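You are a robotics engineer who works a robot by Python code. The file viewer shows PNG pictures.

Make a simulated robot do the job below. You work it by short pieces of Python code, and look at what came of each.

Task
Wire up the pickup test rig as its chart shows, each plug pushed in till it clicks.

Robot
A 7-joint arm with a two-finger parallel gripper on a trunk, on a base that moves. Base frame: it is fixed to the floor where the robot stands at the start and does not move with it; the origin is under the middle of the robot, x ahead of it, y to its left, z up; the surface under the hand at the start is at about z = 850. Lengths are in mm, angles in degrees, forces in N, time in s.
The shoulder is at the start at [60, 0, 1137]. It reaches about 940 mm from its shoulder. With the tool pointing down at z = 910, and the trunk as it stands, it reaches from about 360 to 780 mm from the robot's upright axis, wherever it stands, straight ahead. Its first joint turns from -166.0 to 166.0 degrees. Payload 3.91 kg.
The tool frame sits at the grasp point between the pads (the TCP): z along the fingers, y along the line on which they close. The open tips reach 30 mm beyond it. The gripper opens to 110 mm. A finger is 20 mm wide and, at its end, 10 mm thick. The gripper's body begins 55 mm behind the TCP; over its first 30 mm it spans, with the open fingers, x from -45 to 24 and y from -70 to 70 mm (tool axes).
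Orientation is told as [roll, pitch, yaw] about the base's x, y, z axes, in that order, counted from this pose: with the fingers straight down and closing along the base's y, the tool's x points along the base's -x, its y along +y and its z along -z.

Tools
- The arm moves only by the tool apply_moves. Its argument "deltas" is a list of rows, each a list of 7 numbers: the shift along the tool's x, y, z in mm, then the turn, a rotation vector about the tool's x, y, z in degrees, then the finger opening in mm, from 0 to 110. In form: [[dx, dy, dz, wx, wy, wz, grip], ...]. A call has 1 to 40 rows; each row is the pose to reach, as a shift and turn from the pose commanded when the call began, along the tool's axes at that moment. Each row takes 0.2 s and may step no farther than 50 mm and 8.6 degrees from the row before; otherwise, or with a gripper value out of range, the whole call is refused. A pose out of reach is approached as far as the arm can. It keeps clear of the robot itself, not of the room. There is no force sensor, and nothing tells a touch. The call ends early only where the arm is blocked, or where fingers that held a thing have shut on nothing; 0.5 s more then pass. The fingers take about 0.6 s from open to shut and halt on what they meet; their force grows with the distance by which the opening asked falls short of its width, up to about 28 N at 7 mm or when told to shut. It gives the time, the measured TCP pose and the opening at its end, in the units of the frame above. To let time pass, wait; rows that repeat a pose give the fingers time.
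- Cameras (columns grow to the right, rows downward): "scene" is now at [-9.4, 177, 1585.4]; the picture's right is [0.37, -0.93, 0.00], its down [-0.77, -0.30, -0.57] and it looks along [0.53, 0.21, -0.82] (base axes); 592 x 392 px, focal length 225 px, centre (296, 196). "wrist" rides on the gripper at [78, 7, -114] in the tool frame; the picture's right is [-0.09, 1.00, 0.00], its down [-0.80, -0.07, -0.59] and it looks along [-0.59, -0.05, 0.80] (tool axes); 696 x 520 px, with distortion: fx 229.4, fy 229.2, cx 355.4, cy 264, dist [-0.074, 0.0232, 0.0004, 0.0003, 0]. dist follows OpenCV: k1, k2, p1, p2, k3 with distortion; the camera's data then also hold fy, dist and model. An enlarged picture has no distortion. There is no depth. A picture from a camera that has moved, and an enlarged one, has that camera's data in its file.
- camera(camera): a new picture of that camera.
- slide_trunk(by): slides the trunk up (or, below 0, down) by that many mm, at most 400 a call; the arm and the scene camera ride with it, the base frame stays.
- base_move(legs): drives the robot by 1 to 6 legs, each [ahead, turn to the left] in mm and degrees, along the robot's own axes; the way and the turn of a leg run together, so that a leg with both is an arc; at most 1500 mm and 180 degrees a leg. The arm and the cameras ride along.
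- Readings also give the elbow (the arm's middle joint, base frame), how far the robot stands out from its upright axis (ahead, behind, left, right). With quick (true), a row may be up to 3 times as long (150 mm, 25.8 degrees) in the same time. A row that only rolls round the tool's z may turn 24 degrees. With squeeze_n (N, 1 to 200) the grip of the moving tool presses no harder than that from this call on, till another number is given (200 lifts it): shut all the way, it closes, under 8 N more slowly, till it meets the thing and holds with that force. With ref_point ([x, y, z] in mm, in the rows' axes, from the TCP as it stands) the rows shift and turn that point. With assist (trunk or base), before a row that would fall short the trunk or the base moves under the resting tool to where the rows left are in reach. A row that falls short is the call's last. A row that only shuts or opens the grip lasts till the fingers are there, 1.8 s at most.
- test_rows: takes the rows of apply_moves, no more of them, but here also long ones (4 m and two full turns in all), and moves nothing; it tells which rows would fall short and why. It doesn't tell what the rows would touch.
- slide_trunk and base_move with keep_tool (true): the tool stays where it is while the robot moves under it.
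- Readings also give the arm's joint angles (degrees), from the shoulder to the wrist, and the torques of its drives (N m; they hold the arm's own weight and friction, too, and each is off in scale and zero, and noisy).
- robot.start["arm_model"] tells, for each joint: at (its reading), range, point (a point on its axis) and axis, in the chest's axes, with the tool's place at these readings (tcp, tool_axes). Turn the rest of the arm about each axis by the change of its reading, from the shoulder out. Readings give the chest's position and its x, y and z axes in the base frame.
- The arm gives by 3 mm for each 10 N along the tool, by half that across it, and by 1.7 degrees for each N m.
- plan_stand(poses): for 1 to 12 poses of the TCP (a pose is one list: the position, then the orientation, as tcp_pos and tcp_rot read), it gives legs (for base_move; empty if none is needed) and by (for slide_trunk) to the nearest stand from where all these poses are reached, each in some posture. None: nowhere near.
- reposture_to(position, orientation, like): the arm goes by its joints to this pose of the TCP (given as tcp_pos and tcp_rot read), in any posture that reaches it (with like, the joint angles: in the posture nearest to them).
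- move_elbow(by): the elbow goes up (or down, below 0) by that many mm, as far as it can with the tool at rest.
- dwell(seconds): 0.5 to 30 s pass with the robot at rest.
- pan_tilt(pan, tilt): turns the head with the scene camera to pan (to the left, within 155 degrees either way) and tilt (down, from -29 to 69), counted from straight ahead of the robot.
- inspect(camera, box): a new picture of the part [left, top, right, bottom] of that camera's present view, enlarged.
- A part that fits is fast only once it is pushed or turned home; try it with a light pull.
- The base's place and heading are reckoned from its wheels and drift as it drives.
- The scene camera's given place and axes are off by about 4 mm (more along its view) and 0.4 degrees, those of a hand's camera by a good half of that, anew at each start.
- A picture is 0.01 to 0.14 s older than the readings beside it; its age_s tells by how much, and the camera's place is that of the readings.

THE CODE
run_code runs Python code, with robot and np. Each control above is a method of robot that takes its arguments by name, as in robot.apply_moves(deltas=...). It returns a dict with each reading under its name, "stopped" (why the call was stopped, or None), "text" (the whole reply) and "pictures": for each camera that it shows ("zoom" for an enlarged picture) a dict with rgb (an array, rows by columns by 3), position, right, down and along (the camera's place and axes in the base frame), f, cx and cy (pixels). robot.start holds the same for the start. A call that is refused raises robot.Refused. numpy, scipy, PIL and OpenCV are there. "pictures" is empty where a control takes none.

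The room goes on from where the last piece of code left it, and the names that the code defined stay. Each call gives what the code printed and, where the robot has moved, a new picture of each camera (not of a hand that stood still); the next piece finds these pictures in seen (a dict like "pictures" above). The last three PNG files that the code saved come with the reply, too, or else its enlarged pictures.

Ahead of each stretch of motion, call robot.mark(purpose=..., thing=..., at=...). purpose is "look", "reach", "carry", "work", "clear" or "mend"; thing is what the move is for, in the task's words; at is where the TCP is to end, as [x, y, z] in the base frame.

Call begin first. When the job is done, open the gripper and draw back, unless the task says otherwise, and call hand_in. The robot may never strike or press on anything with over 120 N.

Request:
begin()

```text
The code runs in /workdir/runs/start0.
t: 0.0
tcp_pos: [229.3, 343.3, 1238.8]
tcp_rot: [0.0, -0.1, 0.0]
opening: 109.8
joint angles: [0.4, -0.1, 64.1, 108.2, 0.1, 71.9, 63.7]
joint torques: [-0.13, -5.38, 0.38, -8.04, -0.03, 0.06, 0.0]
elbow: [75.5, 35.8, 1520.1]
trunk travel left (down, up): [-582.0, 28.0]
robot x, y, heading: [0.1, 0.5, -0.1]
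stands out: [281.0, 250.0, 413.0, 258.0]
chest position: [0.7, 1.5, 1136.2]
chest axes: [[1.0, 0.0, 0.0], [0.0, 1.0, -0.0002], [0.0, 0.0002, 1.0]]
head pan, tilt: [21.7, 55.5]
at 0 s; pictures: scene, wrist
```

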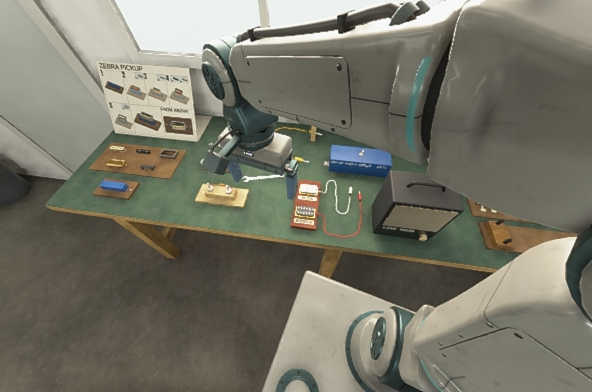

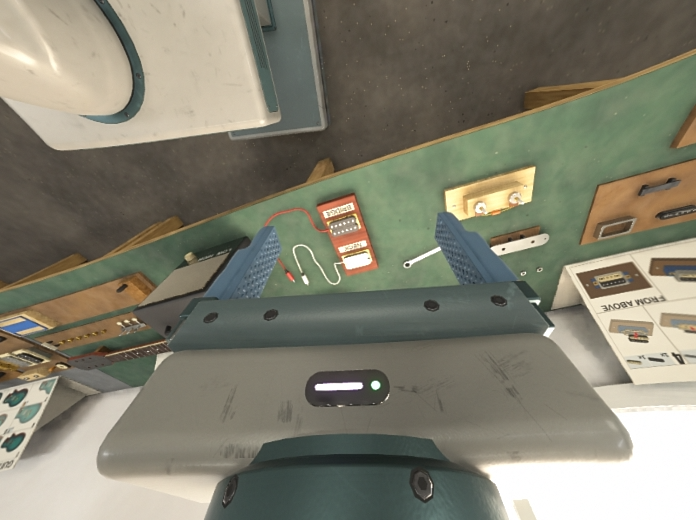

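```python
print(robot.start.keys())
print(robot.start['text'])
print(robot.start['arm_model'])
from PIL import Image
def save(p,name):
    Image.fromarray(np.asarray(p['rgb']).astype(np.uint8)).save(name)
r=robot.inspect(camera='scene',box=[260,100,440,250]); print(r['text']); z1=r['pictures']['zoom']; print({k:v for k,v in z1.items() if k!='rgb'}, z1['rgb'].shape)
r=robot.inspect(camera='scene',box=[320,130,410,190]); z2=r['pictures']['zoom']
r=robot.inspect(camera='scene',box=[270,105,360,175]); z3=r['pictures']['zoom']
```

```text
dict_keys(['stopped', 'text', 't', 'tcp_pos', 'tcp_rot', 'opening', 'joint angles', 'joint torques', 'elbow', 'trunk travel left (down, up)', 'robot x, y, heading', 'stands out', 'chest position', 'chest axes', 'head pan, tilt', 'pictures', 'arm_model'])
t: 0.0
tcp_pos: [229.3, 343.3, 1238.8]
tcp_rot: [0.0, -0.1, 0.0]
opening: 109.8
joint angles: [0.4, -0.1, 64.1, 108.2, 0.1, 71.9, 63.7]
joint torques: [-0.13, -5.38, 0.38, -8.04, -0.03, 0.06, 0.0]
elbow: [75.5, 35.8, 1520.1]
trunk travel left (down, up): [-582.0, 28.0]
robot x, y, heading: [0.1, 0.5, -0.1]
stands out: [281.0, 250.0, 413.0, 258.0]
chest position: [0.7, 1.5, 1136.2]
chest axes: [[1.0, 0.0, 0.0], [0.0, 1.0, -0.0002], [0.0, 0.0002, 1.0]]
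head pan, tilt: [21.7, 55.5]
{'at': [0.42, -0.1, 64.14, 108.17, 0.1, 71.89, 63.69], 'range': [[-164.0, 164.0], [-84.0, 118.0], [-147.0, 147.0], [2.0, 147.0], [-164.0, 164.0], [-115.0, 115.0], [-172.0, 172.0]], 'point': [[60.0, -0.2, -159.9], [60.0, -0.2, 0.1], [59.8, -0.2, 114.1], [76.0, 33.6, 380.1], [128.4, 139.6, 381.2], [228.6, 342.4, 307.2], [228.6, 342.4, 237.2]], 'axis': [[0.0, 0.0002, -1.0], [0.0073, 1.0, 0.0002], [-0.0018, -0.0002, 1.0], [-0.8967, 0.4427, -0.0016], [0.4212, 0.852, -0.3109], [-0.8964, 0.4432, 0.0001], [0.0, 0.0, -1.0]], 'slides': [False, False, False, False, False, False, False], 'tcp': [228.6, 342.4, 102.2], 'tool_axes': [[-1.0, 0.0, 0.0], [0.0, 1.0, 0.0], [0.0, 0.0, -1.0]]}
2.61 times; it has an f, cx and cy of its own
{'position': array([  -9.4,  177. , 1585.4]), 'right': array([ 3.695e-01, -9.292e-01,  2.000e-04]), 'down': array([-0.7659, -0.3047, -0.5662]), 'along': array([ 0.5262,  0.2091, -0.8242]), 'f': 587.8, 'cx': 154.9, 'cy': 250.9, 'age_s': 0.099} (392, 592, 3)
at 0 s; pictures: 002_zoom.png, 003_zoom.png, 004_zoom.png
```

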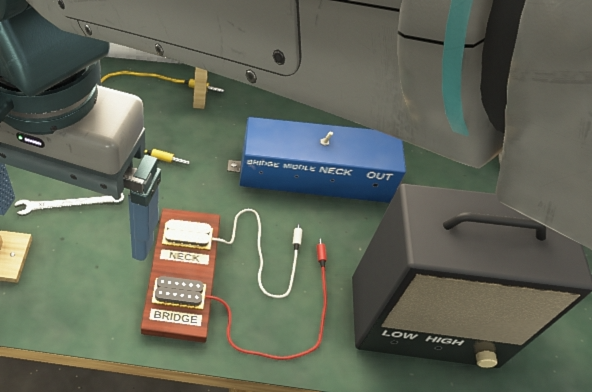

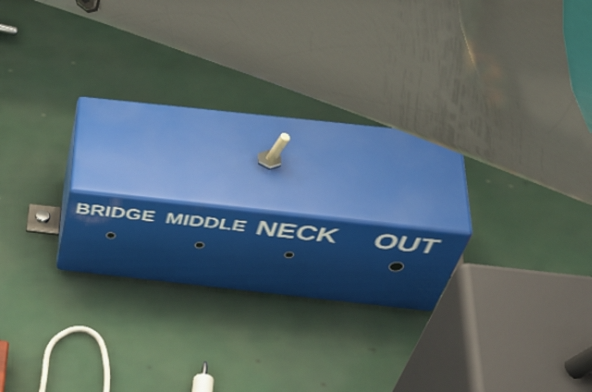

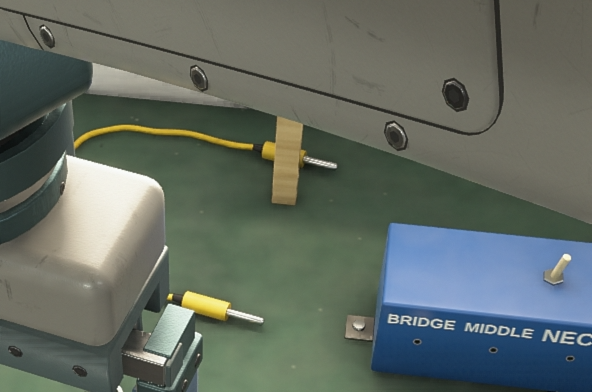

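```python
r=robot.inspect(camera='scene',box=[90,50,220,150])
r=robot.inspect(camera='wrist',box=[0,230,300,480])
r=robot.inspect(camera='scene',box=[190,90,330,200])
```

```text
at 0 s; pictures: 005_zoom.png, 006_zoom.png, 007_zoom.png
```

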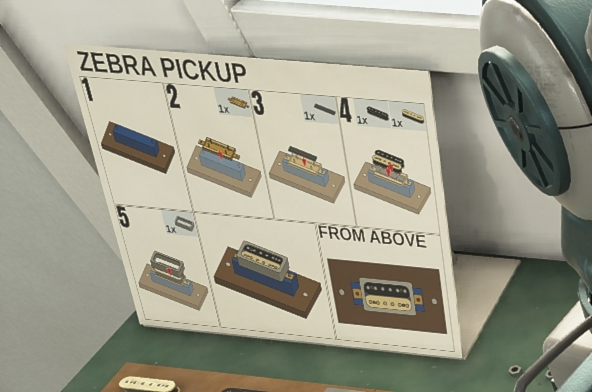

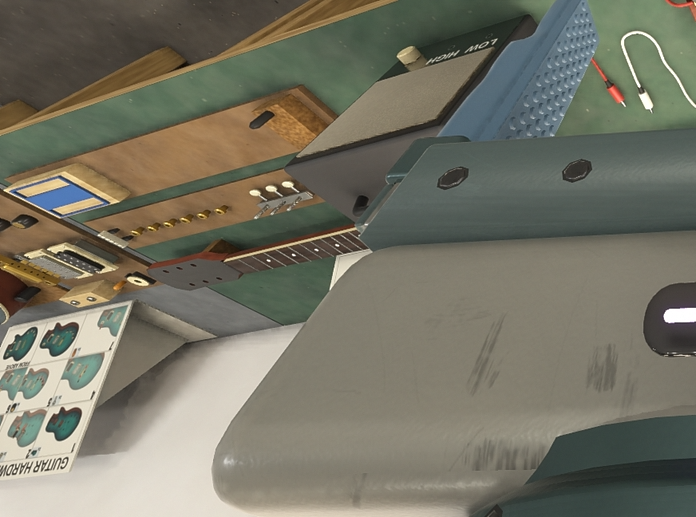

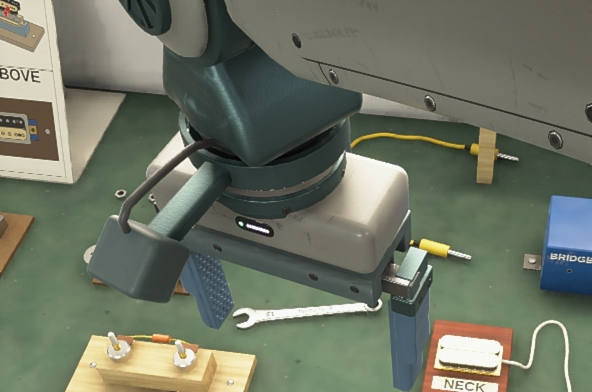

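```python
import cv2
from scipy.spatial.transform import Rotation as Rot
np.set_printoptions(precision=2,suppress=True,linewidth=160)
def ray(p,u,v):
    if 'dist' in p and p['dist'] is not None:
        K=np.array([[p['f'],0,p['cx']],[0,p.get('fy',p['f']),p['cy']],[0,0,1.]])
        x,y=cv2.undistortPoints(np.array([[[u,v]]],float),K,np.array(p['dist'],float))[0,0]
    else:
        x,y=(u-p['cx'])/p['f'],(v-p['cy'])/p['f']
    d=x*np.array(p['right'])+y*np.array(p['down'])+np.array(p['along'])
    return np.array(p['position'],float),d/np.linalg.norm(d)
def onz(p,u,v,z):
    o,d=ray(p,u,v); return o+d*(z-o[2])/d[2]
def proj(p,X):
    d=np.array(X,float)-p['position']
    x,y,z=d@p['right'],d@p['down'],d@p['along']
    if 'dist' in p and p['dist'] is not None:
        K=np.array([[p['f'],0,p['cx']],[0,p.get('fy',p['f']),p['cy']],[0,0,1.]])
        return cv2.projectPoints(np.array([[x,y,z]]),np.zeros(3),np.zeros(3),K,np.array(p['dist'],float))[0][0,0]
    return np.array([p['cx']+p['f']*x/z,p['cy']+p['f']*y/z])
def tri(obs):
    A=np.zeros((3,3));b=np.zeros(3);rs=[]
    for p,u,v in obs:
        o,d=ray(p,u,v);M=np.eye(3)-np.outer(d,d);A+=M;b+=M@o;rs.append((o,M))
    X=np.linalg.solve(A,b)
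    return X,np.array([np.linalg.norm(M@(X-o)) for o,M in rs])
S0=robot.start['pictures']['scene'];W0=robot.start['pictures']['wrist']
print({k:v for k,v in W0.items() if k!='rgb'})
for n,(u,v) in dict(white=(297,239),red=(322,252),yellow=(160,155),boxFL=(240,186),boxFR=(390,201),ampFL=(356,346),ampFR=(510,370),board_FL=(141,335),board_FR=(206,341),clip=(199,108)).items():
    print(n,onz(z1,u,v,850))
for u,v in [(46,206),(490,270),(114,131),(213,117)]: print(onz(S0,u,v,850))
r=robot.inspect(camera='wrist',box=[255,185,395,295]); wz1=r['pictures']['zoom']
r=robot.inspect(camera='scene',box=[280,170,380,240]); z4=r['pictures']['zoom']
r=robot.inspect(camera='scene',box=[365,195,455,255]); z5=r['pictures']['zoom']
```

```text
{'position': array([ 150.3,  349.4, 1352.9]), 'right': array([0.09, 1.  , 0.  ]), 'down': array([ 0.8 , -0.07,  0.6 ]), 'along': array([ 0.59, -0.05, -0.8 ]), 'f': 229.4, 'cx': 355.4, 'cy': 264.0, 'fy': 229.2, 'dist': array([-0.07,  0.02,  0.  ,  0.  ,  0.  ]), 'model': 'radial', 'age_s': 0.085}
white [561.62 168.53 850.  ]
red [551.87 127.43 850.  ]
yellow [648.16 428.98 850.  ]
boxFL [631.96 281.49 850.  ]
boxFR [690.89  47.48 850.  ]
ampFL [415.18  50.04 850.  ]
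ampFR [ 456.09 -147.29  850.  ]
board_FL [321.96 329.31 850.  ]
board_FR [346.54 242.89 850.  ]
clip [783.4  405.65 850.  ]
[  61.06 1240.33  850.  ]
[ 422.18 -327.2   850.  ]
[ 489.84 1344.7   850.  ]
[765.37 951.99 850.  ]
at 0 s; pictures: 008_zoom.png, 009_zoom.png, 010_zoom.png
```

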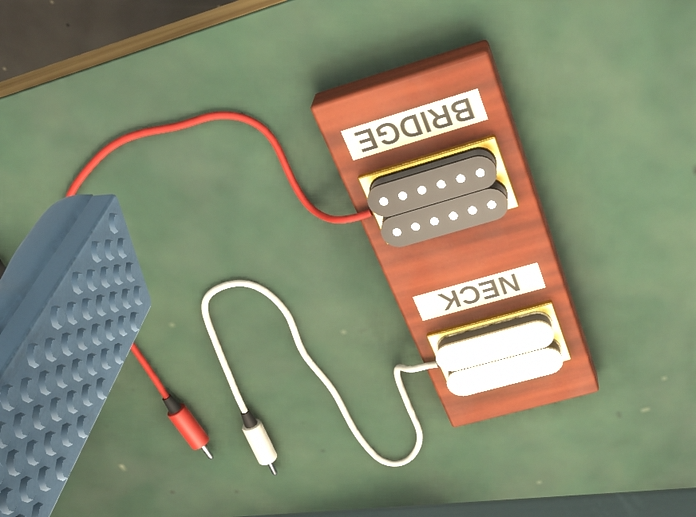

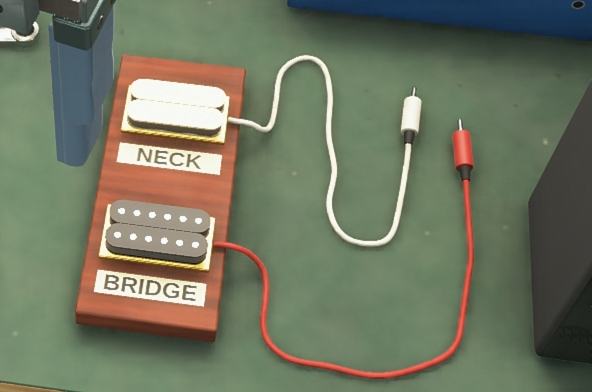

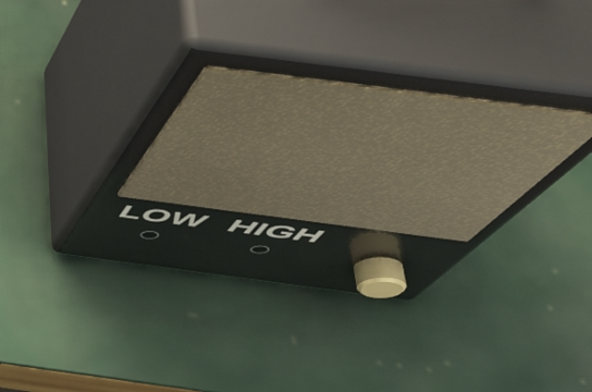

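```python
print(tri([(z4,411,113),(wz1,260,443)]))
print(tri([(z4,463,148),(wz1,189,429)]))
print(tri([(z4,414,87),(wz1,275,474)]))
print(tri([(z4,460,118),(wz1,212,459)]))
print(tri([(z4,246,68),(wz1,454,426)]))
print(tri([(z4,123,56),(wz1,598,389)]))
r=robot.inspect(camera='wrist',box=[130,330,210,390]); wz2=r['pictures']['zoom']
r=robot.inspect(camera='scene',box=[230,0,420,125]); z6=r['pictures']['zoom']
r=robot.inspect(camera='wrist',box=[380,150,600,320]); wz3=r['pictures']['zoom']
```

```text
(array([560.26, 169.39, 856.95]), array([1.83, 1.83]))
(array([545.7 , 128.22, 855.69]), array([1.29, 1.29]))
(array([585.83, 173.03, 856.04]), array([0.86, 0.86]))
(array([571.57, 135.82, 854.6 ]), array([1.16, 1.16]))
(array([552.27, 290.66, 862.21]), array([1.14, 1.14]))
(array([529.71, 377.62, 863.57]), array([0.23, 0.23]))
at 0 s; pictures: 011_zoom.png, 012_zoom.png, 013_zoom.png
```

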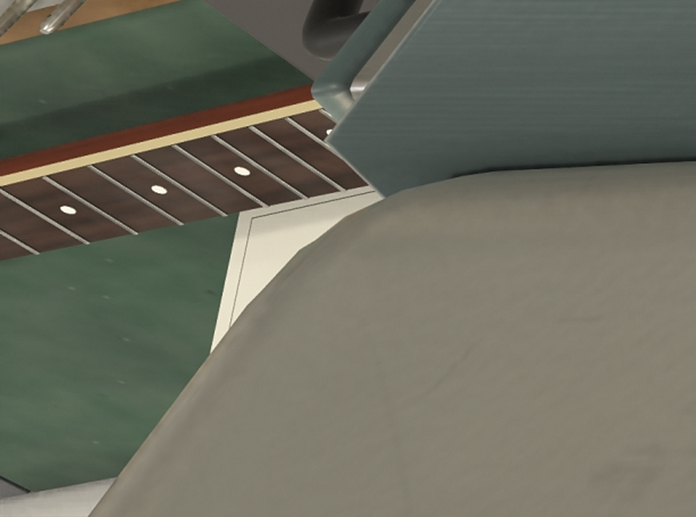

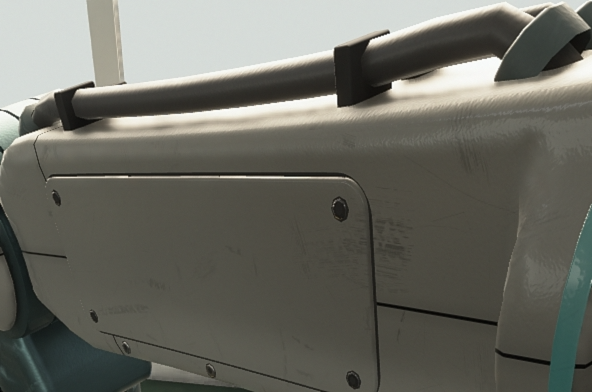

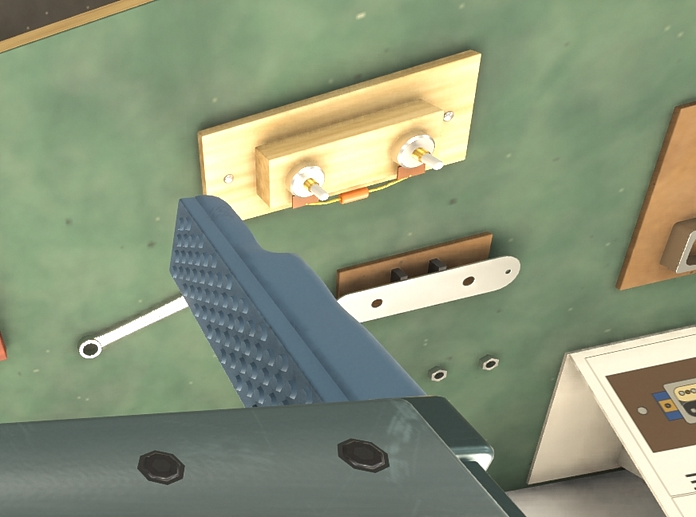

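```python
print(onz(wz2,240,212,850),onz(wz2,375,187,850))
AM=robot.start['arm_model']
def fk(q,chest=np.array([0.7,1.5,1136.2]),Rc=np.eye(3)):
    R=np.eye(3);t=np.zeros(3);pts=[]
    for i in range(7):
        a=np.array(AM['axis'][i]);a=a/np.linalg.norm(a);p=np.array(AM['point'][i])
        pts.append(R@p+t)
        Ri=Rot.from_rotvec(a*np.radians(q[i]-AM['at'][i])).as_matrix()
        t=R@(p-Ri@p)+t;R=R@Ri
    tcp=R@np.array(AM['tcp'])+t
    T=R@np.array(AM['tool_axes']).T
    return Rc@tcp+chest,Rc@T,[Rc@p+chest for p in pts]
R0=np.diag([-1.,1,-1])
def rpy2R(rpy): return Rot.from_euler('xyz',rpy,degrees=True).as_matrix()@R0
def R2rpy(R): return Rot.from_matrix(R@R0.T).as_euler('xyz',degrees=True)
print(fk(robot.start['joint angles']))
print(robot.plan_stand(poses=[[560,169,880,0,0,10],[545,128,880,0,0,15],[648,429,880,0,0,-70],[790,400,900,0,0,-75],[670,100,900,0,0,14],[390,0,900,0,-35,14]])['text'])
p=np.array(robot.start['tcp_pos']);R=rpy2R(robot.start['tcp_rot'])
d=R.T@(np.array([480,150,1000])-p)
print(robot.test_rows(deltas=[list(d)+[0,0,-12,40]])['text'])
```

```text
[ 912.7  -544.22  850.  ] [ 897.52 -463.25  850.  ]
(array([ 229.34,  343.68, 1238.22]), array([[-1.,  0., -0.],
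       [ 0.,  1., -0.],
       [ 0., -0., -1.]]), [array([ 60.7,   1.3, 976.3]), array([  60.7,    1.3, 1136.3]), array([  60.5,    1.3, 1250.3]), array([  76.71,   35.09, 1516.3 ]), array([ 129.15,  141.08, 1517.34]), array([ 229.4 ,  343.81, 1443.22]), array([ 229.38,  343.76, 1373.22])])
legs: [[0.0, 63.4], [335.4, 0.0], [0.0, -78.4]]
by: 0.0
every row is in reach
at 0 s; pictures: scene, wrist
```

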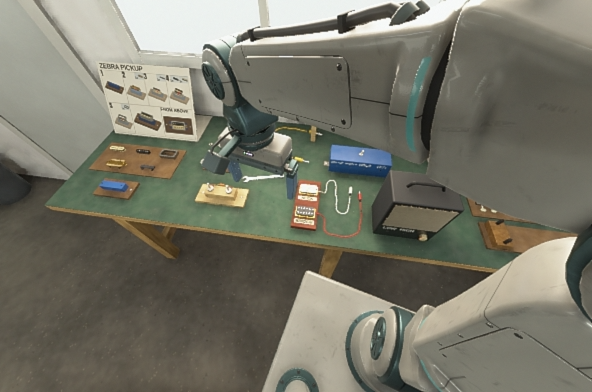

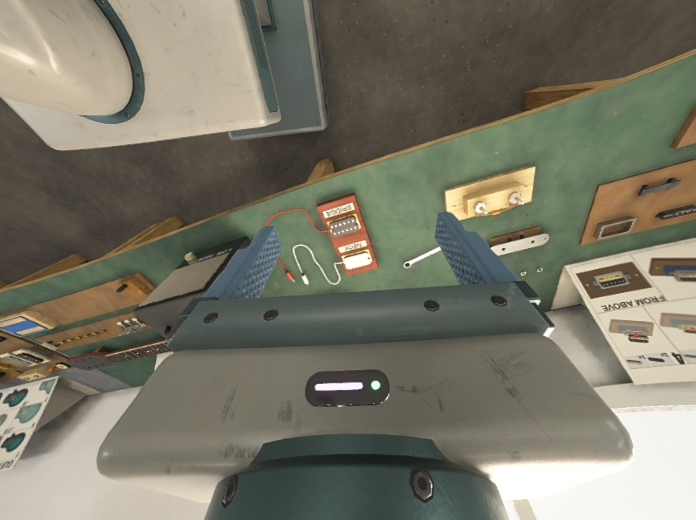

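```python
def jac(q,**k):
    p,R,_=fk(q,**k);J=np.zeros((6,7))
    for i in range(7):
        q2=np.array(q,float);q2[i]+=0.01;p2,R2,_=fk(q2,**k)
        J[:3,i]=(p2-p)/0.01;J[3:,i]=Rot.from_matrix(R2@R.T).as_rotvec()*300/0.01
    return J
def ikpath(q,P,Rt,n=30,**k):
    q=np.array(q,float);p0,R0_,_=fk(q,**k);rv=Rot.from_matrix(Rt@R0_.T).as_rotvec()
    for s in np.linspace(0,1,n+1)[1:]:
        pt=p0+(np.array(P)-p0)*s;Rs=Rot.from_rotvec(rv*s).as_matrix()@R0_
        for _ in range(2):
            p,R,_=fk(q,**k);e=np.r_[pt-p,Rot.from_matrix(Rs@R.T).as_rotvec()*300]
            J=jac(q,**k);q+=J.T@np.linalg.solve(J@J.T+0.01*np.eye(6),e)
    return q
def occl(q,cam,**k):
    im=np.array(cam['rgb']).astype(np.uint8).copy();ov=im.copy()
    p,R,pts=fk(q,**k)
    for a,b,r in [(pts[1],pts[3],62),(pts[3],pts[4],65),(pts[4],pts[5],52),(pts[5],p-R[:,2]*70,50)]:
        for s in np.linspace(0,1,25):
            X=a+(b-a)*s;z=(X-cam['position'])@cam['along']
            if z>20:
                u=proj(cam,X);cv2.circle(ov,(int(u[0]),int(u[1])),int(cam['f']*r/z),(255,0,0),-1)
    im=cv2.addWeighted(im,0.5,ov,0.5,0)
    c,s=np.cos(np.radians(13)),np.sin(np.radians(13))
    poly=[proj(cam,[u*c-v*s,u*s+v*c,z]) for u,v,z in [(900,150,850),(900,-150,850),(970,-150,1060),(970,150,1060)]]
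    cv2.polylines(im,[np.array(poly).astype(np.int32)],True,(255,255,0),1)
    return im
q0=robot.start['joint angles'];ims=[]
for P in [(520,160,960),(450,200,1000),(400,300,960),(480,100,1000),(630,420,950),(330,250,1000)]:
    q=ikpath(q0,P,rpy2R([0,0,13]));print(P,q,fk(q)[2][3]);ims.append(occl(q,S0))
Image.fromarray(np.vstack([np.hstack(ims[:2]),np.hstack(ims[2:4]),np.hstack(ims[4:])])).save('occ.png')
```

```text
(520, 160, 960) [ 10.01  41.46  38.26 108.84 -37.13  42.79  36.64] [ 334.36  -23.27 1401.45]
(450, 200, 1000) [  7.57  32.26  42.86 117.81 -32.7   42.23  42.98] [ 288.31   -3.08 1442.85]
(400, 300, 960) [ -8.34  39.25  41.8  115.73 -40.55  40.45  63.11] [ 316.44   64.23 1412.76]
(480, 100, 1000) [ 17.94  29.88  38.01 119.03 -28.39  40.2   25.63] [ 272.48  -42.84 1450.95]
(630, 420, 950) [-22.63  72.88  42.22  43.03 -41.8   74.49  38.05] [ 393.65  167.64 1221.51]
(330, 250, 1000) [ -2.16  24.84  46.79 130.91 -31.6   35.76  59.71] [ 242.56   35.67 1470.28]
at 0 s; pictures: occ.png
```

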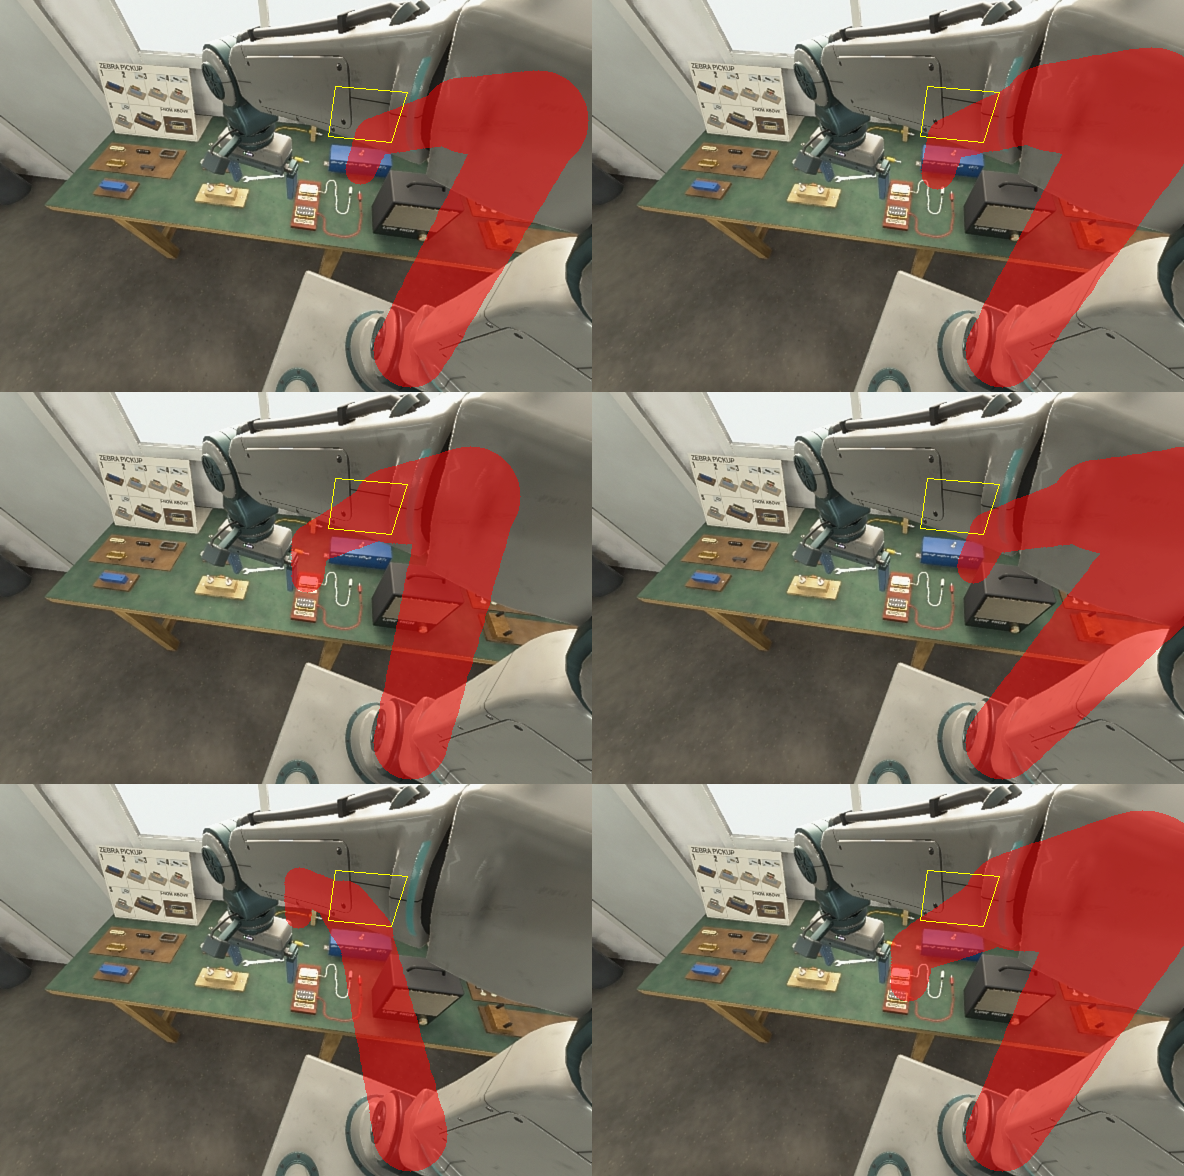

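```python
TH=13.0
def b2w(u,v,z):
    c,s=np.cos(np.radians(TH)),np.sin(np.radians(TH));return np.array([u*c-v*s,u*s+v*c,z])
def w2b(X):
    c,s=np.cos(np.radians(TH)),np.sin(np.radians(TH));return np.array([X[0]*c+X[1]*s,-X[0]*s+X[1]*c,X[2]])
def above(p,u,v,X):
    o,d=ray(p,u,v);t=((X[:2]-o[:2])@d[:2])/(d[:2]@d[:2]);return o+d*t
ZB=849
FL=onz(z1,356,346,ZB);print('FL',FL,w2b(FL));T=above(z1,409,272,FL);print(T,w2b(T))
for n,(u,v) in dict(BLtop=(402,184),FRtop=(590,292)).items(): print(n,w2b(onz(z1,u,v,T[2])))
print('BL bottom',w2b(onz(z1,353,280,ZB)),'FR bottom',w2b(onz(z1,510,370,ZB)))
B=onz(z2,57,268,ZB);print('box',w2b(B));T2=above(z2,63,194,B);print(w2b(T2))
for (u,v) in [(471,235),(79,97),(462,153)]: print(w2b(onz(z2,u,v,T2[2])))
print(w2b(onz(z2,432,309,ZB)))
r=robot.inspect(camera='scene',box=[195,120,305,205]); z7=r['pictures']['zoom']
r=robot.inspect(camera='scene',box=[360,160,480,245]); z8=r['pictures']['zoom']
```

```text
FL [415.76  49.86 849.  ] [416.32 -44.94 849.  ]
[ 414.55   45.96 1041.69] [ 414.27  -48.47 1041.69]
BLtop [ 543.09  -51.59 1041.69]
FRtop [ 417.56 -237.81 1041.69]
BL bottom [523.49 -44.87 849.  ] FR bottom [ 411.78 -246.68  849.  ]
box [680.69 132.73 849.  ]
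[680.95 137.19 917.68]
[ 684.39 -109.95  917.68]
[769.12 132.75 917.68]
[ 754.69 -110.37  917.68]
[ 682.5  -108.78  849.  ]
at 0 s; pictures: 017_zoom.png, 018_zoom.png
```

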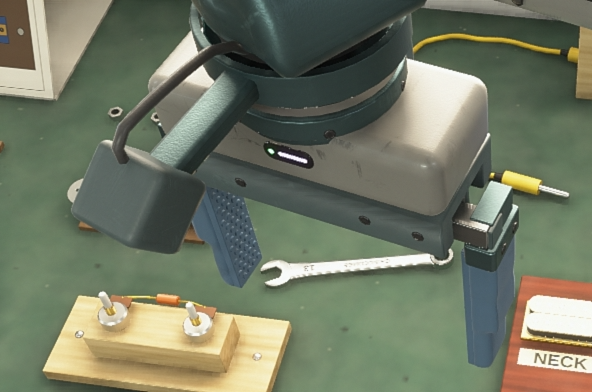

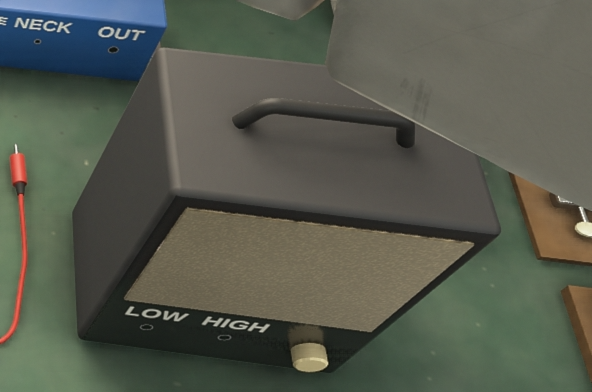

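```python
from scipy.spatial.transform import Slerp
from scipy.interpolate import PchipInterpolator
ST=dict(robot.start)
def upd(r):
    global ST
    ST=r;return r
def cur(): return np.array(ST['tcp_pos'],float),rpy2R(ST['tcp_rot'])
GRIP=[110.]
def path_rows(wps,vmax=38.,wmax=7.,blend=25.,ease=True,start=None):
    """wps: list of (pos,R,grip). Rounded polyline, eased speed."""
    p0,Rs=cur() if start is None else start
    P=[p0]+[np.array(w[0],float) for w in wps];Rr=[Rs]+[w[1] for w in wps];G=[GRIP[0]]+[w[2] for w in wps]
    L=[max(np.linalg.norm(P[i+1]-P[i])/vmax,np.degrees(Rot.from_matrix(Rr[i+1]@Rr[i].T).magnitude())/wmax,1e-3) for i in range(len(wps))]
    s=np.r_[0,np.cumsum(L)];sl=Slerp(s,Rot.from_matrix(np.array(Rr)))
    P=np.array(P)
    def lin(t): return np.array([np.interp(t,s,P[:,k]) for k in range(3)])
    def pos(t):
        for i in range(1,len(s)-1):
            b=min(blend/vmax,L[i-1]*0.45,L[i]*0.45)
            if abs(t-s[i])<b:
                a=(t-s[i]+b)/(2*b);return (1-a)**2*lin(s[i]-b)+2*a*(1-a)*P[i]+a*a*lin(s[i]+b)
        return lin(t)
    T=s[-1]
    if ease:
        n=int(np.ceil(T+2.0));w=np.ones(n)
        for k,f in enumerate([0.35,0.75]):
            if k<n: w[k]=min(w[k],f)
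        for k,f in enumerate([0.3,0.7]):
            if k<n: w[n-1-k]=min(w[n-1-k],f)
    else:
        n=max(1,int(np.ceil(T)));w=np.ones(n)
    ts=np.minimum(np.cumsum(w)/w.sum()*T,T);rows=[]
    for t in ts:
        rows.append([float(x) for x in np.r_[Rs.T@(pos(t)-p0),np.degrees(Rot.from_matrix(Rs.T@sl(t).as_matrix()).as_rotvec()),np.interp(t,s,G)]])
    return rows
def show(r):
    print('t',r['t'],'stopped',r['stopped'],'tcp',r['tcp_pos'],'bench',w2b(r['tcp_pos']),'rot',r['tcp_rot'],'open',r['opening'])
    print(' q',r['joint angles'],'tau',r['joint torques'],'elbow',r['elbow'],'chest',r['chest position'])
def go(wps,**k):
    kw={a:k.pop(a) for a in ('squeeze_n','assist') if a in k}
    rows=path_rows(wps,**k)
    r=upd(robot.apply_moves(deltas=rows,**kw));GRIP[0]=wps[-1][2];show(r);return r
tgt=b2w(515,22,1000)
robot.mark(purpose='reach',thing='pickup plugs',at=[float(x) for x in tgt])
r=go([(tgt,rpy2R([0,0,13]),40.)])
```

```text
t 3.4 stopped None tcp [495.4, 137.6, 998.5] bench [513.66  22.63 998.5 ] rot [-0.2, 0.0, 12.9] open 39.3
 q [13.6, 33.5, 39.3, 114.0, -31.0, 43.2, 31.4] tau [-0.28, -18.5, 3.75, -5.27, -0.06, 0.02, 0.04] elbow [292.8, -31.5, 1434.9] chest [0.8, 1.3, 1136.0]
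at 3 s; pictures: scene, wrist
```

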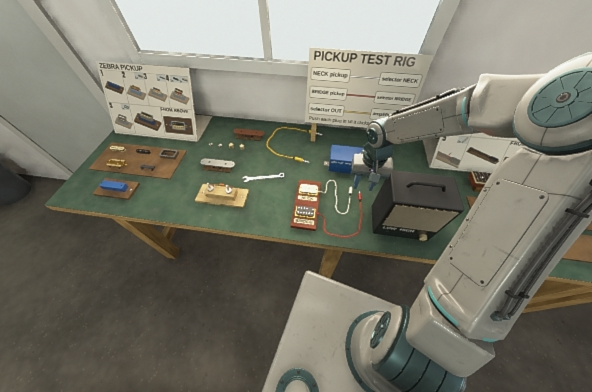

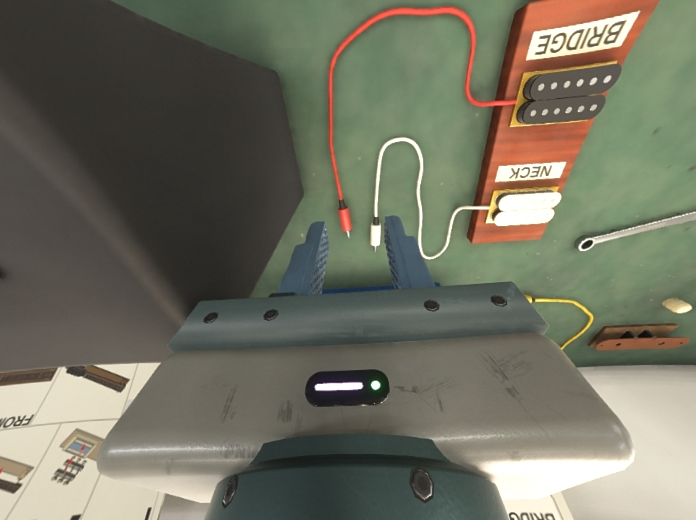

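```python
S1=seen['scene'];W1=seen['wrist']
r=robot.inspect(camera='scene',box=[300,44,440,134]); c1=r['pictures']['zoom']
r=robot.inspect(camera='scene',box=[250,112,348,177]); c2=r['pictures']['zoom']
r=robot.inspect(camera='wrist',box=[300,180,416,267]); w1z=r['pictures']['zoom']
```

```text
at 3 s; pictures: 021_zoom.png, 022_zoom.png, 023_zoom.png
```

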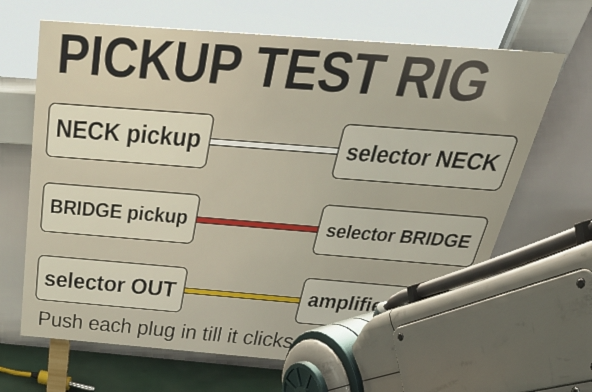

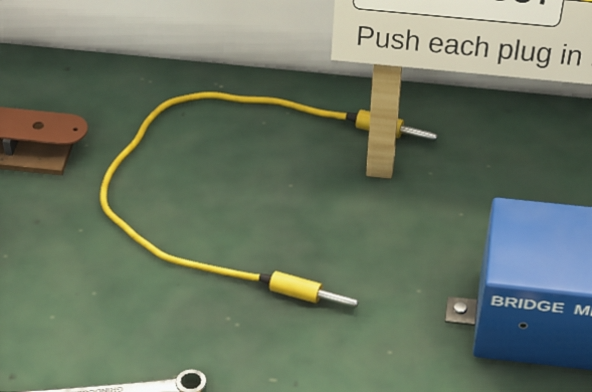

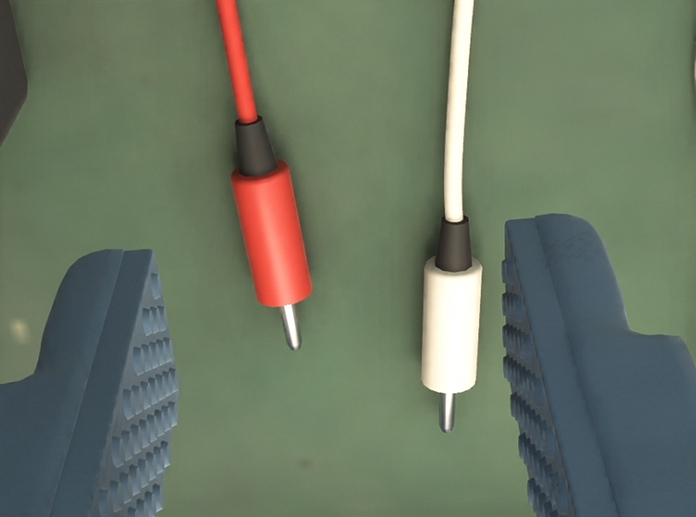

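```python
ST1=dict(ST)
p,R=cur()
print('cam in tool',R.T@(w1z['position']-p),R.T@w1z['right'],R.T@w1z['down'],R.T@w1z['along'],w1z['f'],w1z['cx'],w1z['cy'])
for sy in (-1,1):
    for x in (10,-10):
        print(sy,x,proj(w1z,p+R@np.array([x,sy*ST['opening']/2,30])),proj(w1z,p+R@np.array([x,sy*(ST['opening']/2+10),30])))
for nm,obs in dict(wtip=[(wz1,275,474),(w1z,446,432)],rtip=[(wz1,212,459),(w1z,295,349)],wback=[(wz1,246,413),(w1z,454.5,219)],rback=[(wz1,168,398),(w1z,248,120)]).items():
    X,e=tri(obs);print(nm,X,w2b(X),e)
print(tri([(z4,414,87),(w1z,446,432)]),tri([(z4,460,118),(w1z,295,349)]))
r=robot.inspect(camera='wrist',box=[500,50,630,147]); w1b=r['pictures']['zoom']
r=robot.inspect(camera='wrist',box=[260,190,450,330]); w1c=r['pictures']['zoom']
def crop(p,box,s,name,grid=None):
    im=np.asarray(p['rgb']).astype(np.uint8)[box[1]:box[3],box[0]:box[2]]
    im=cv2.resize(im,None,fx=s,fy=s,interpolation=cv2.INTER_CUBIC)
    Image.fromarray(im).save(name);return im
```

```text
cam in tool [  78.52    6.61 -114.62] [-0.09  1.    0.  ] [-0.8  -0.07 -0.59] [-0.59 -0.05  0.81] 1343.9 332.6 499.7
-1 10 [161.27 253.7 ] [ 77.52 260.45]
-1 -10 [186.96 397.52] [108.93 403.37]
1 10 [495.81 226.75] [582.32 219.78]
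1 -10 [498.28 374.21] [578.7  368.19]
wtip [580.32 174.55 860.29] [604.71  39.53 860.29] [0.54 0.54]
rtip [563.84 138.42 860.72] [580.53   8.04 860.72] [0.91 0.91]
wback [530.04 167.14 860.02] [554.05  43.62 860.02] [1.33 1.33]
rback [515.09 123.6  859.95] [529.69   4.56 859.95] [1.21 1.21]
(array([573.12, 172.73, 871.83]), array([0.86, 0.86])) (array([550.09, 137.26, 883.19]), array([0.27, 0.27]))
at 3 s; pictures: 024_zoom.png, 025_zoom.png
```

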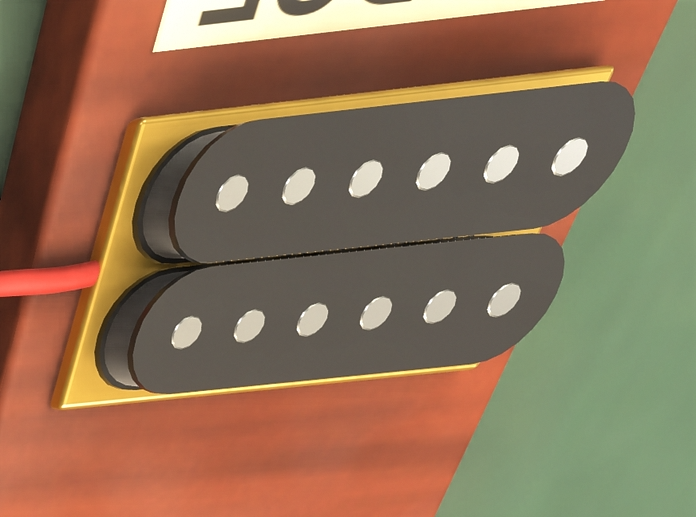

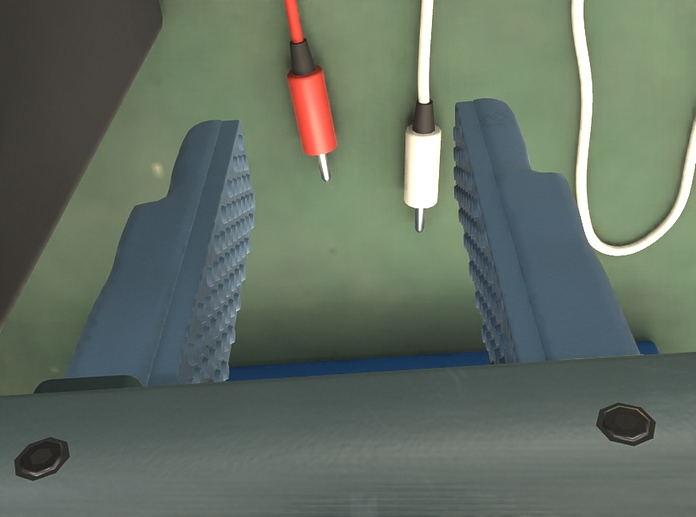

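```python
def mosaic(F=900.,xs=(0,130,260,390,522),ys=(0,100,200),w=174,h=130):
    tiles=[]
    for y in ys:
        for x in xs:
            tiles.append(robot.inspect(camera='wrist',box=[x,y,x+w,y+h])['pictures']['zoom'])
    CX,CY=int(1.55*F),int(1.15*F);Wd,H=int(3.05*F),int(1.45*F)
    acc=np.zeros((H,Wd,3),np.float32);wt=np.zeros((H,Wd),np.float32)
    for t in tiles:
        s=F/t['f'];M=np.array([[s,0,CX-s*t['cx']],[0,s,CY-s*t['cy']]])
        im=np.asarray(t['rgb']).astype(np.float32);hh,ww=im.shape[:2]
        m=np.outer(np.minimum(np.arange(hh),np.arange(hh)[::-1]),np.minimum(np.arange(ww),np.arange(ww)[::-1])).astype(np.float32)
        m=cv2.warpAffine(m,M,(Wd,H))
        acc+=cv2.warpAffine(im,M,(Wd,H),flags=cv2.INTER_CUBIC,borderMode=cv2.BORDER_REPLICATE)*m[...,None];wt+=m
    out=np.clip(acc/np.maximum(wt,1e-6)[...,None],0,255).astype(np.uint8)
    t=tiles[0]
    return dict(rgb=out,position=np.array(t['position']),right=np.array(t['right']),down=np.array(t['down']),along=np.array(t['along']),f=F,cx=CX,cy=CY,st={k:v for k,v in ST.items() if k!='pictures'})
M={}
M[1]=mosaic()
wt=onz(w1z,446,430,858);wb=onz(w1z,454.5,221,858);ax=(wt-wb)/np.linalg.norm(wt-wb)
yaw=np.degrees(np.arctan2(ax[1],ax[0]));print(wt,wb,yaw,np.linalg.norm(wt-wb))
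bf=onz(w1z,448,380,858);bb=onz(w1z,453.5,270,858);print(bf,bb,np.linalg.norm(bf-bb),np.linalg.norm(onz(w1z,423,320,858)-onz(w1z,480,320,858)))
g=(bf+bb)/2-ax*2
tgt=np.array([g[0],g[1],915.])
robot.mark(purpose='reach',thing='NECK pickup plug (white)',at=[float(g[0]),float(g[1]),882.])
r=go([(tgt,rpy2R([0,0,yaw]),28.)],vmax=30)
M[2]=mosaic()
w2z=robot.inspect(camera='wrist',box=[300,190,416,277])['pictures']['zoom']
save(w2z,'a.png');Image.fromarray(M[2]['rgb']).resize((1372,652)).save('m.png')
```

```text
[580.64 174.64 858.  ] [530.1 166.8 858. ] 8.81427101973887 51.145556863943
[567.56 172.61 858.  ] [541.  168.7 858. ] 26.849758055046387 12.228969015506236
t 5.0 stopped None tcp [551.6, 170.6, 916.5] bench [575.84  42.14 916.5 ] rot [0.4, 0.1, 9.2] open 27.7
 q [4.4, 48.4, 32.0, 101.5, -36.4, 41.0, 38.1] tau [-0.32, -23.27, 4.41, -4.81, 0.04, -0.02, 0.02] elbow [364.2, -5.8, 1360.7] chest [0.8, 1.4, 1135.8]
at 5 s; pictures: scene, wrist, a.png, m.png
```

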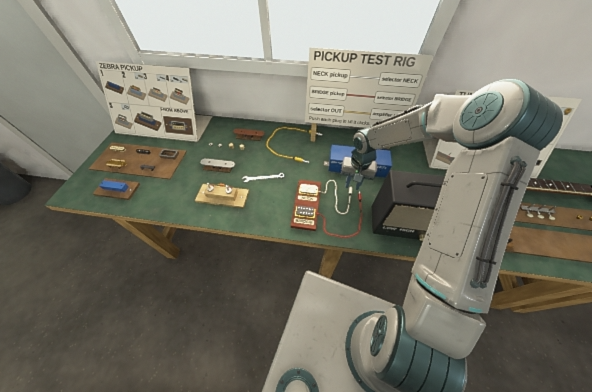

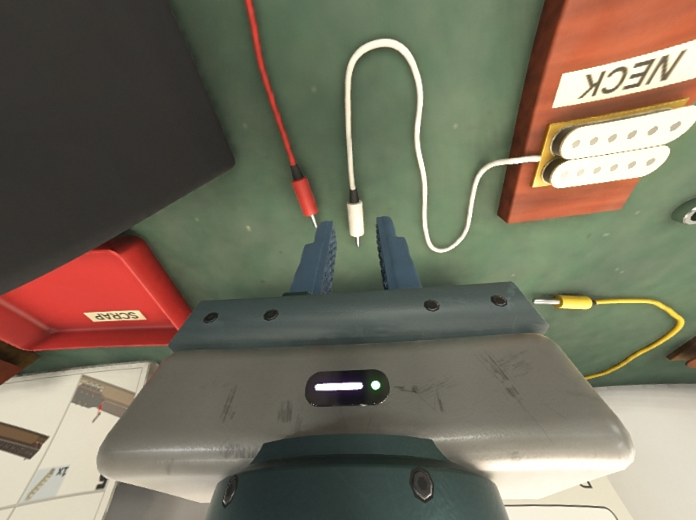

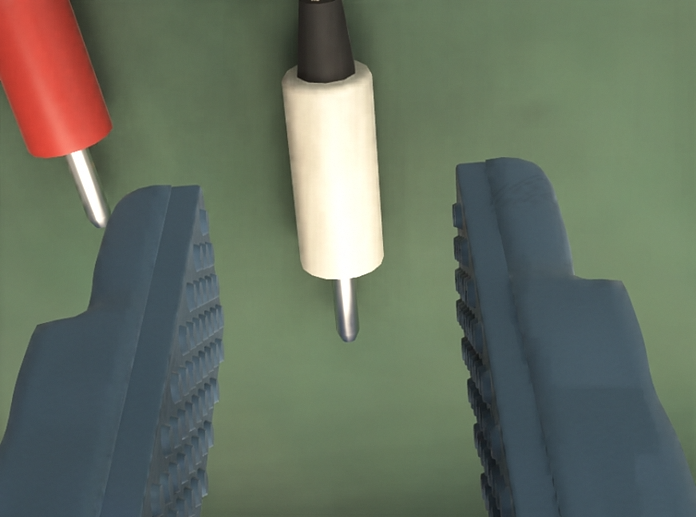

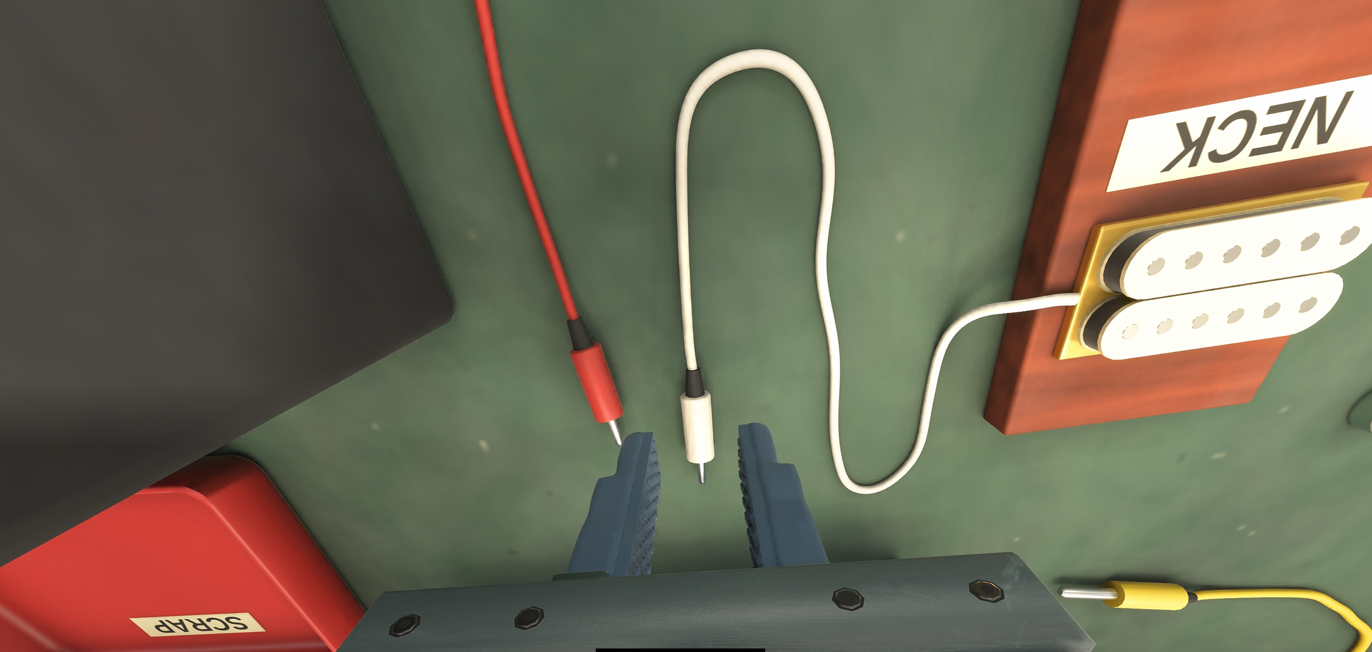

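```python
S2=seen['scene']
# keep the commanded pose
def chain(C,meas,target):
    p0,Rs=meas;return (C[0]+C[1]@(Rs.T@(target[0]-p0)),C[1]@(Rs.T@target[1]))
m0=(np.array(robot.start['tcp_pos']),rpy2R(robot.start['tcp_rot']))
C0=(m0[0].copy(),rpy2R([0,0,0]))
C1=chain(C0,m0,(b2w(515,22,1000),rpy2R([0,0,13])))
C2=chain(C1,(np.array(ST1['tcp_pos']),rpy2R(ST1['tcp_rot'])),(tgt,rpy2R([0,0,yaw])))
for C,s in ((C0,robot.start),(C1,ST1),(C2,ST)):
    f=fk(s['joint angles'],np.array(s['chest position']));print(C[0],R2rpy(C[1]),'|',s['tcp_pos'],s['tcp_rot'],'|',f[0],R2rpy(f[1]))
CMD=[C2]
def cur(): return CMD[0][0].copy(),CMD[0][1].copy()
def meas(): return np.array(ST['tcp_pos'],float),rpy2R(ST['tcp_rot'])
def go(wps,**k):
    kw={a:k.pop(a) for a in ('squeeze_n','assist') if a in k}
    extra=k.pop('then_grip',None)
    rows=path_rows(wps,**k)
    if extra is not None: rows.append(rows[-1][:6]+[float(extra)])
    r=upd(robot.apply_moves(deltas=rows,**kw));GRIP[0]=rows[-1][6]
    CMD[0]=(np.array(wps[-1][0],float),wps[-1][1]) if not r['stopped'] else meas()
    show(r);print(' err',meas()[0]-CMD[0][0]);return r
def ortho(p,z,u0,u1,v0,v1,res=0.2):
    us=np.arange(u1,u0,-res);vs=np.arange(v1,v0,-res);V,U=np.meshgrid(vs,us)
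    c,s=np.cos(np.radians(TH)),np.sin(np.radians(TH))
    D=np.stack([U*c-V*s,U*s+V*c,np.full_like(U,z)],-1)-p['position']
    zz=D@p['along'];mx=p['cx']+p['f']*(D@p['right'])/zz;my=p['cy']+p['f']*(D@p['down'])/zz
    return cv2.remap(np.asarray(p['rgb']).astype(np.uint8),mx.astype(np.float32),my.astype(np.float32),cv2.INTER_CUBIC)
o1=ortho(M[1],852,430,700,-100,300,0.3);o2=ortho(M[2],852,430,700,-100,300,0.3)
Image.fromarray(o1).save('o1.png');Image.fromarray(o2).save('o2.png')
c3=robot.inspect(camera='scene',box=[330,75,428,140])['pictures']['zoom'];save(c3,'c3.png')
```

```text
[ 229.3  343.3 1238.8] [0. 0. 0.] | [229.3, 343.3, 1238.8] [0.0, -0.1, 0.0] | [ 229.34  343.68 1238.22] [-0.04  0.02 -0.03]
[496.43 137.29 999.53] [ 0.02  0.1  13.  ] | [495.4, 137.6, 998.5] [-0.2, 0.0, 12.9] | [496.6  138.27 998.79] [-0.17 -0.08 12.95]
[553.07 170.42 916.  ] [0.21 0.11 8.91] | [551.6, 170.6, 916.5] [0.4, 0.1, 9.2] | [552.46 171.06 915.25] [0.41 0.21 9.19]
at 5 s; pictures: o1.png, o2.png, c3.png
```

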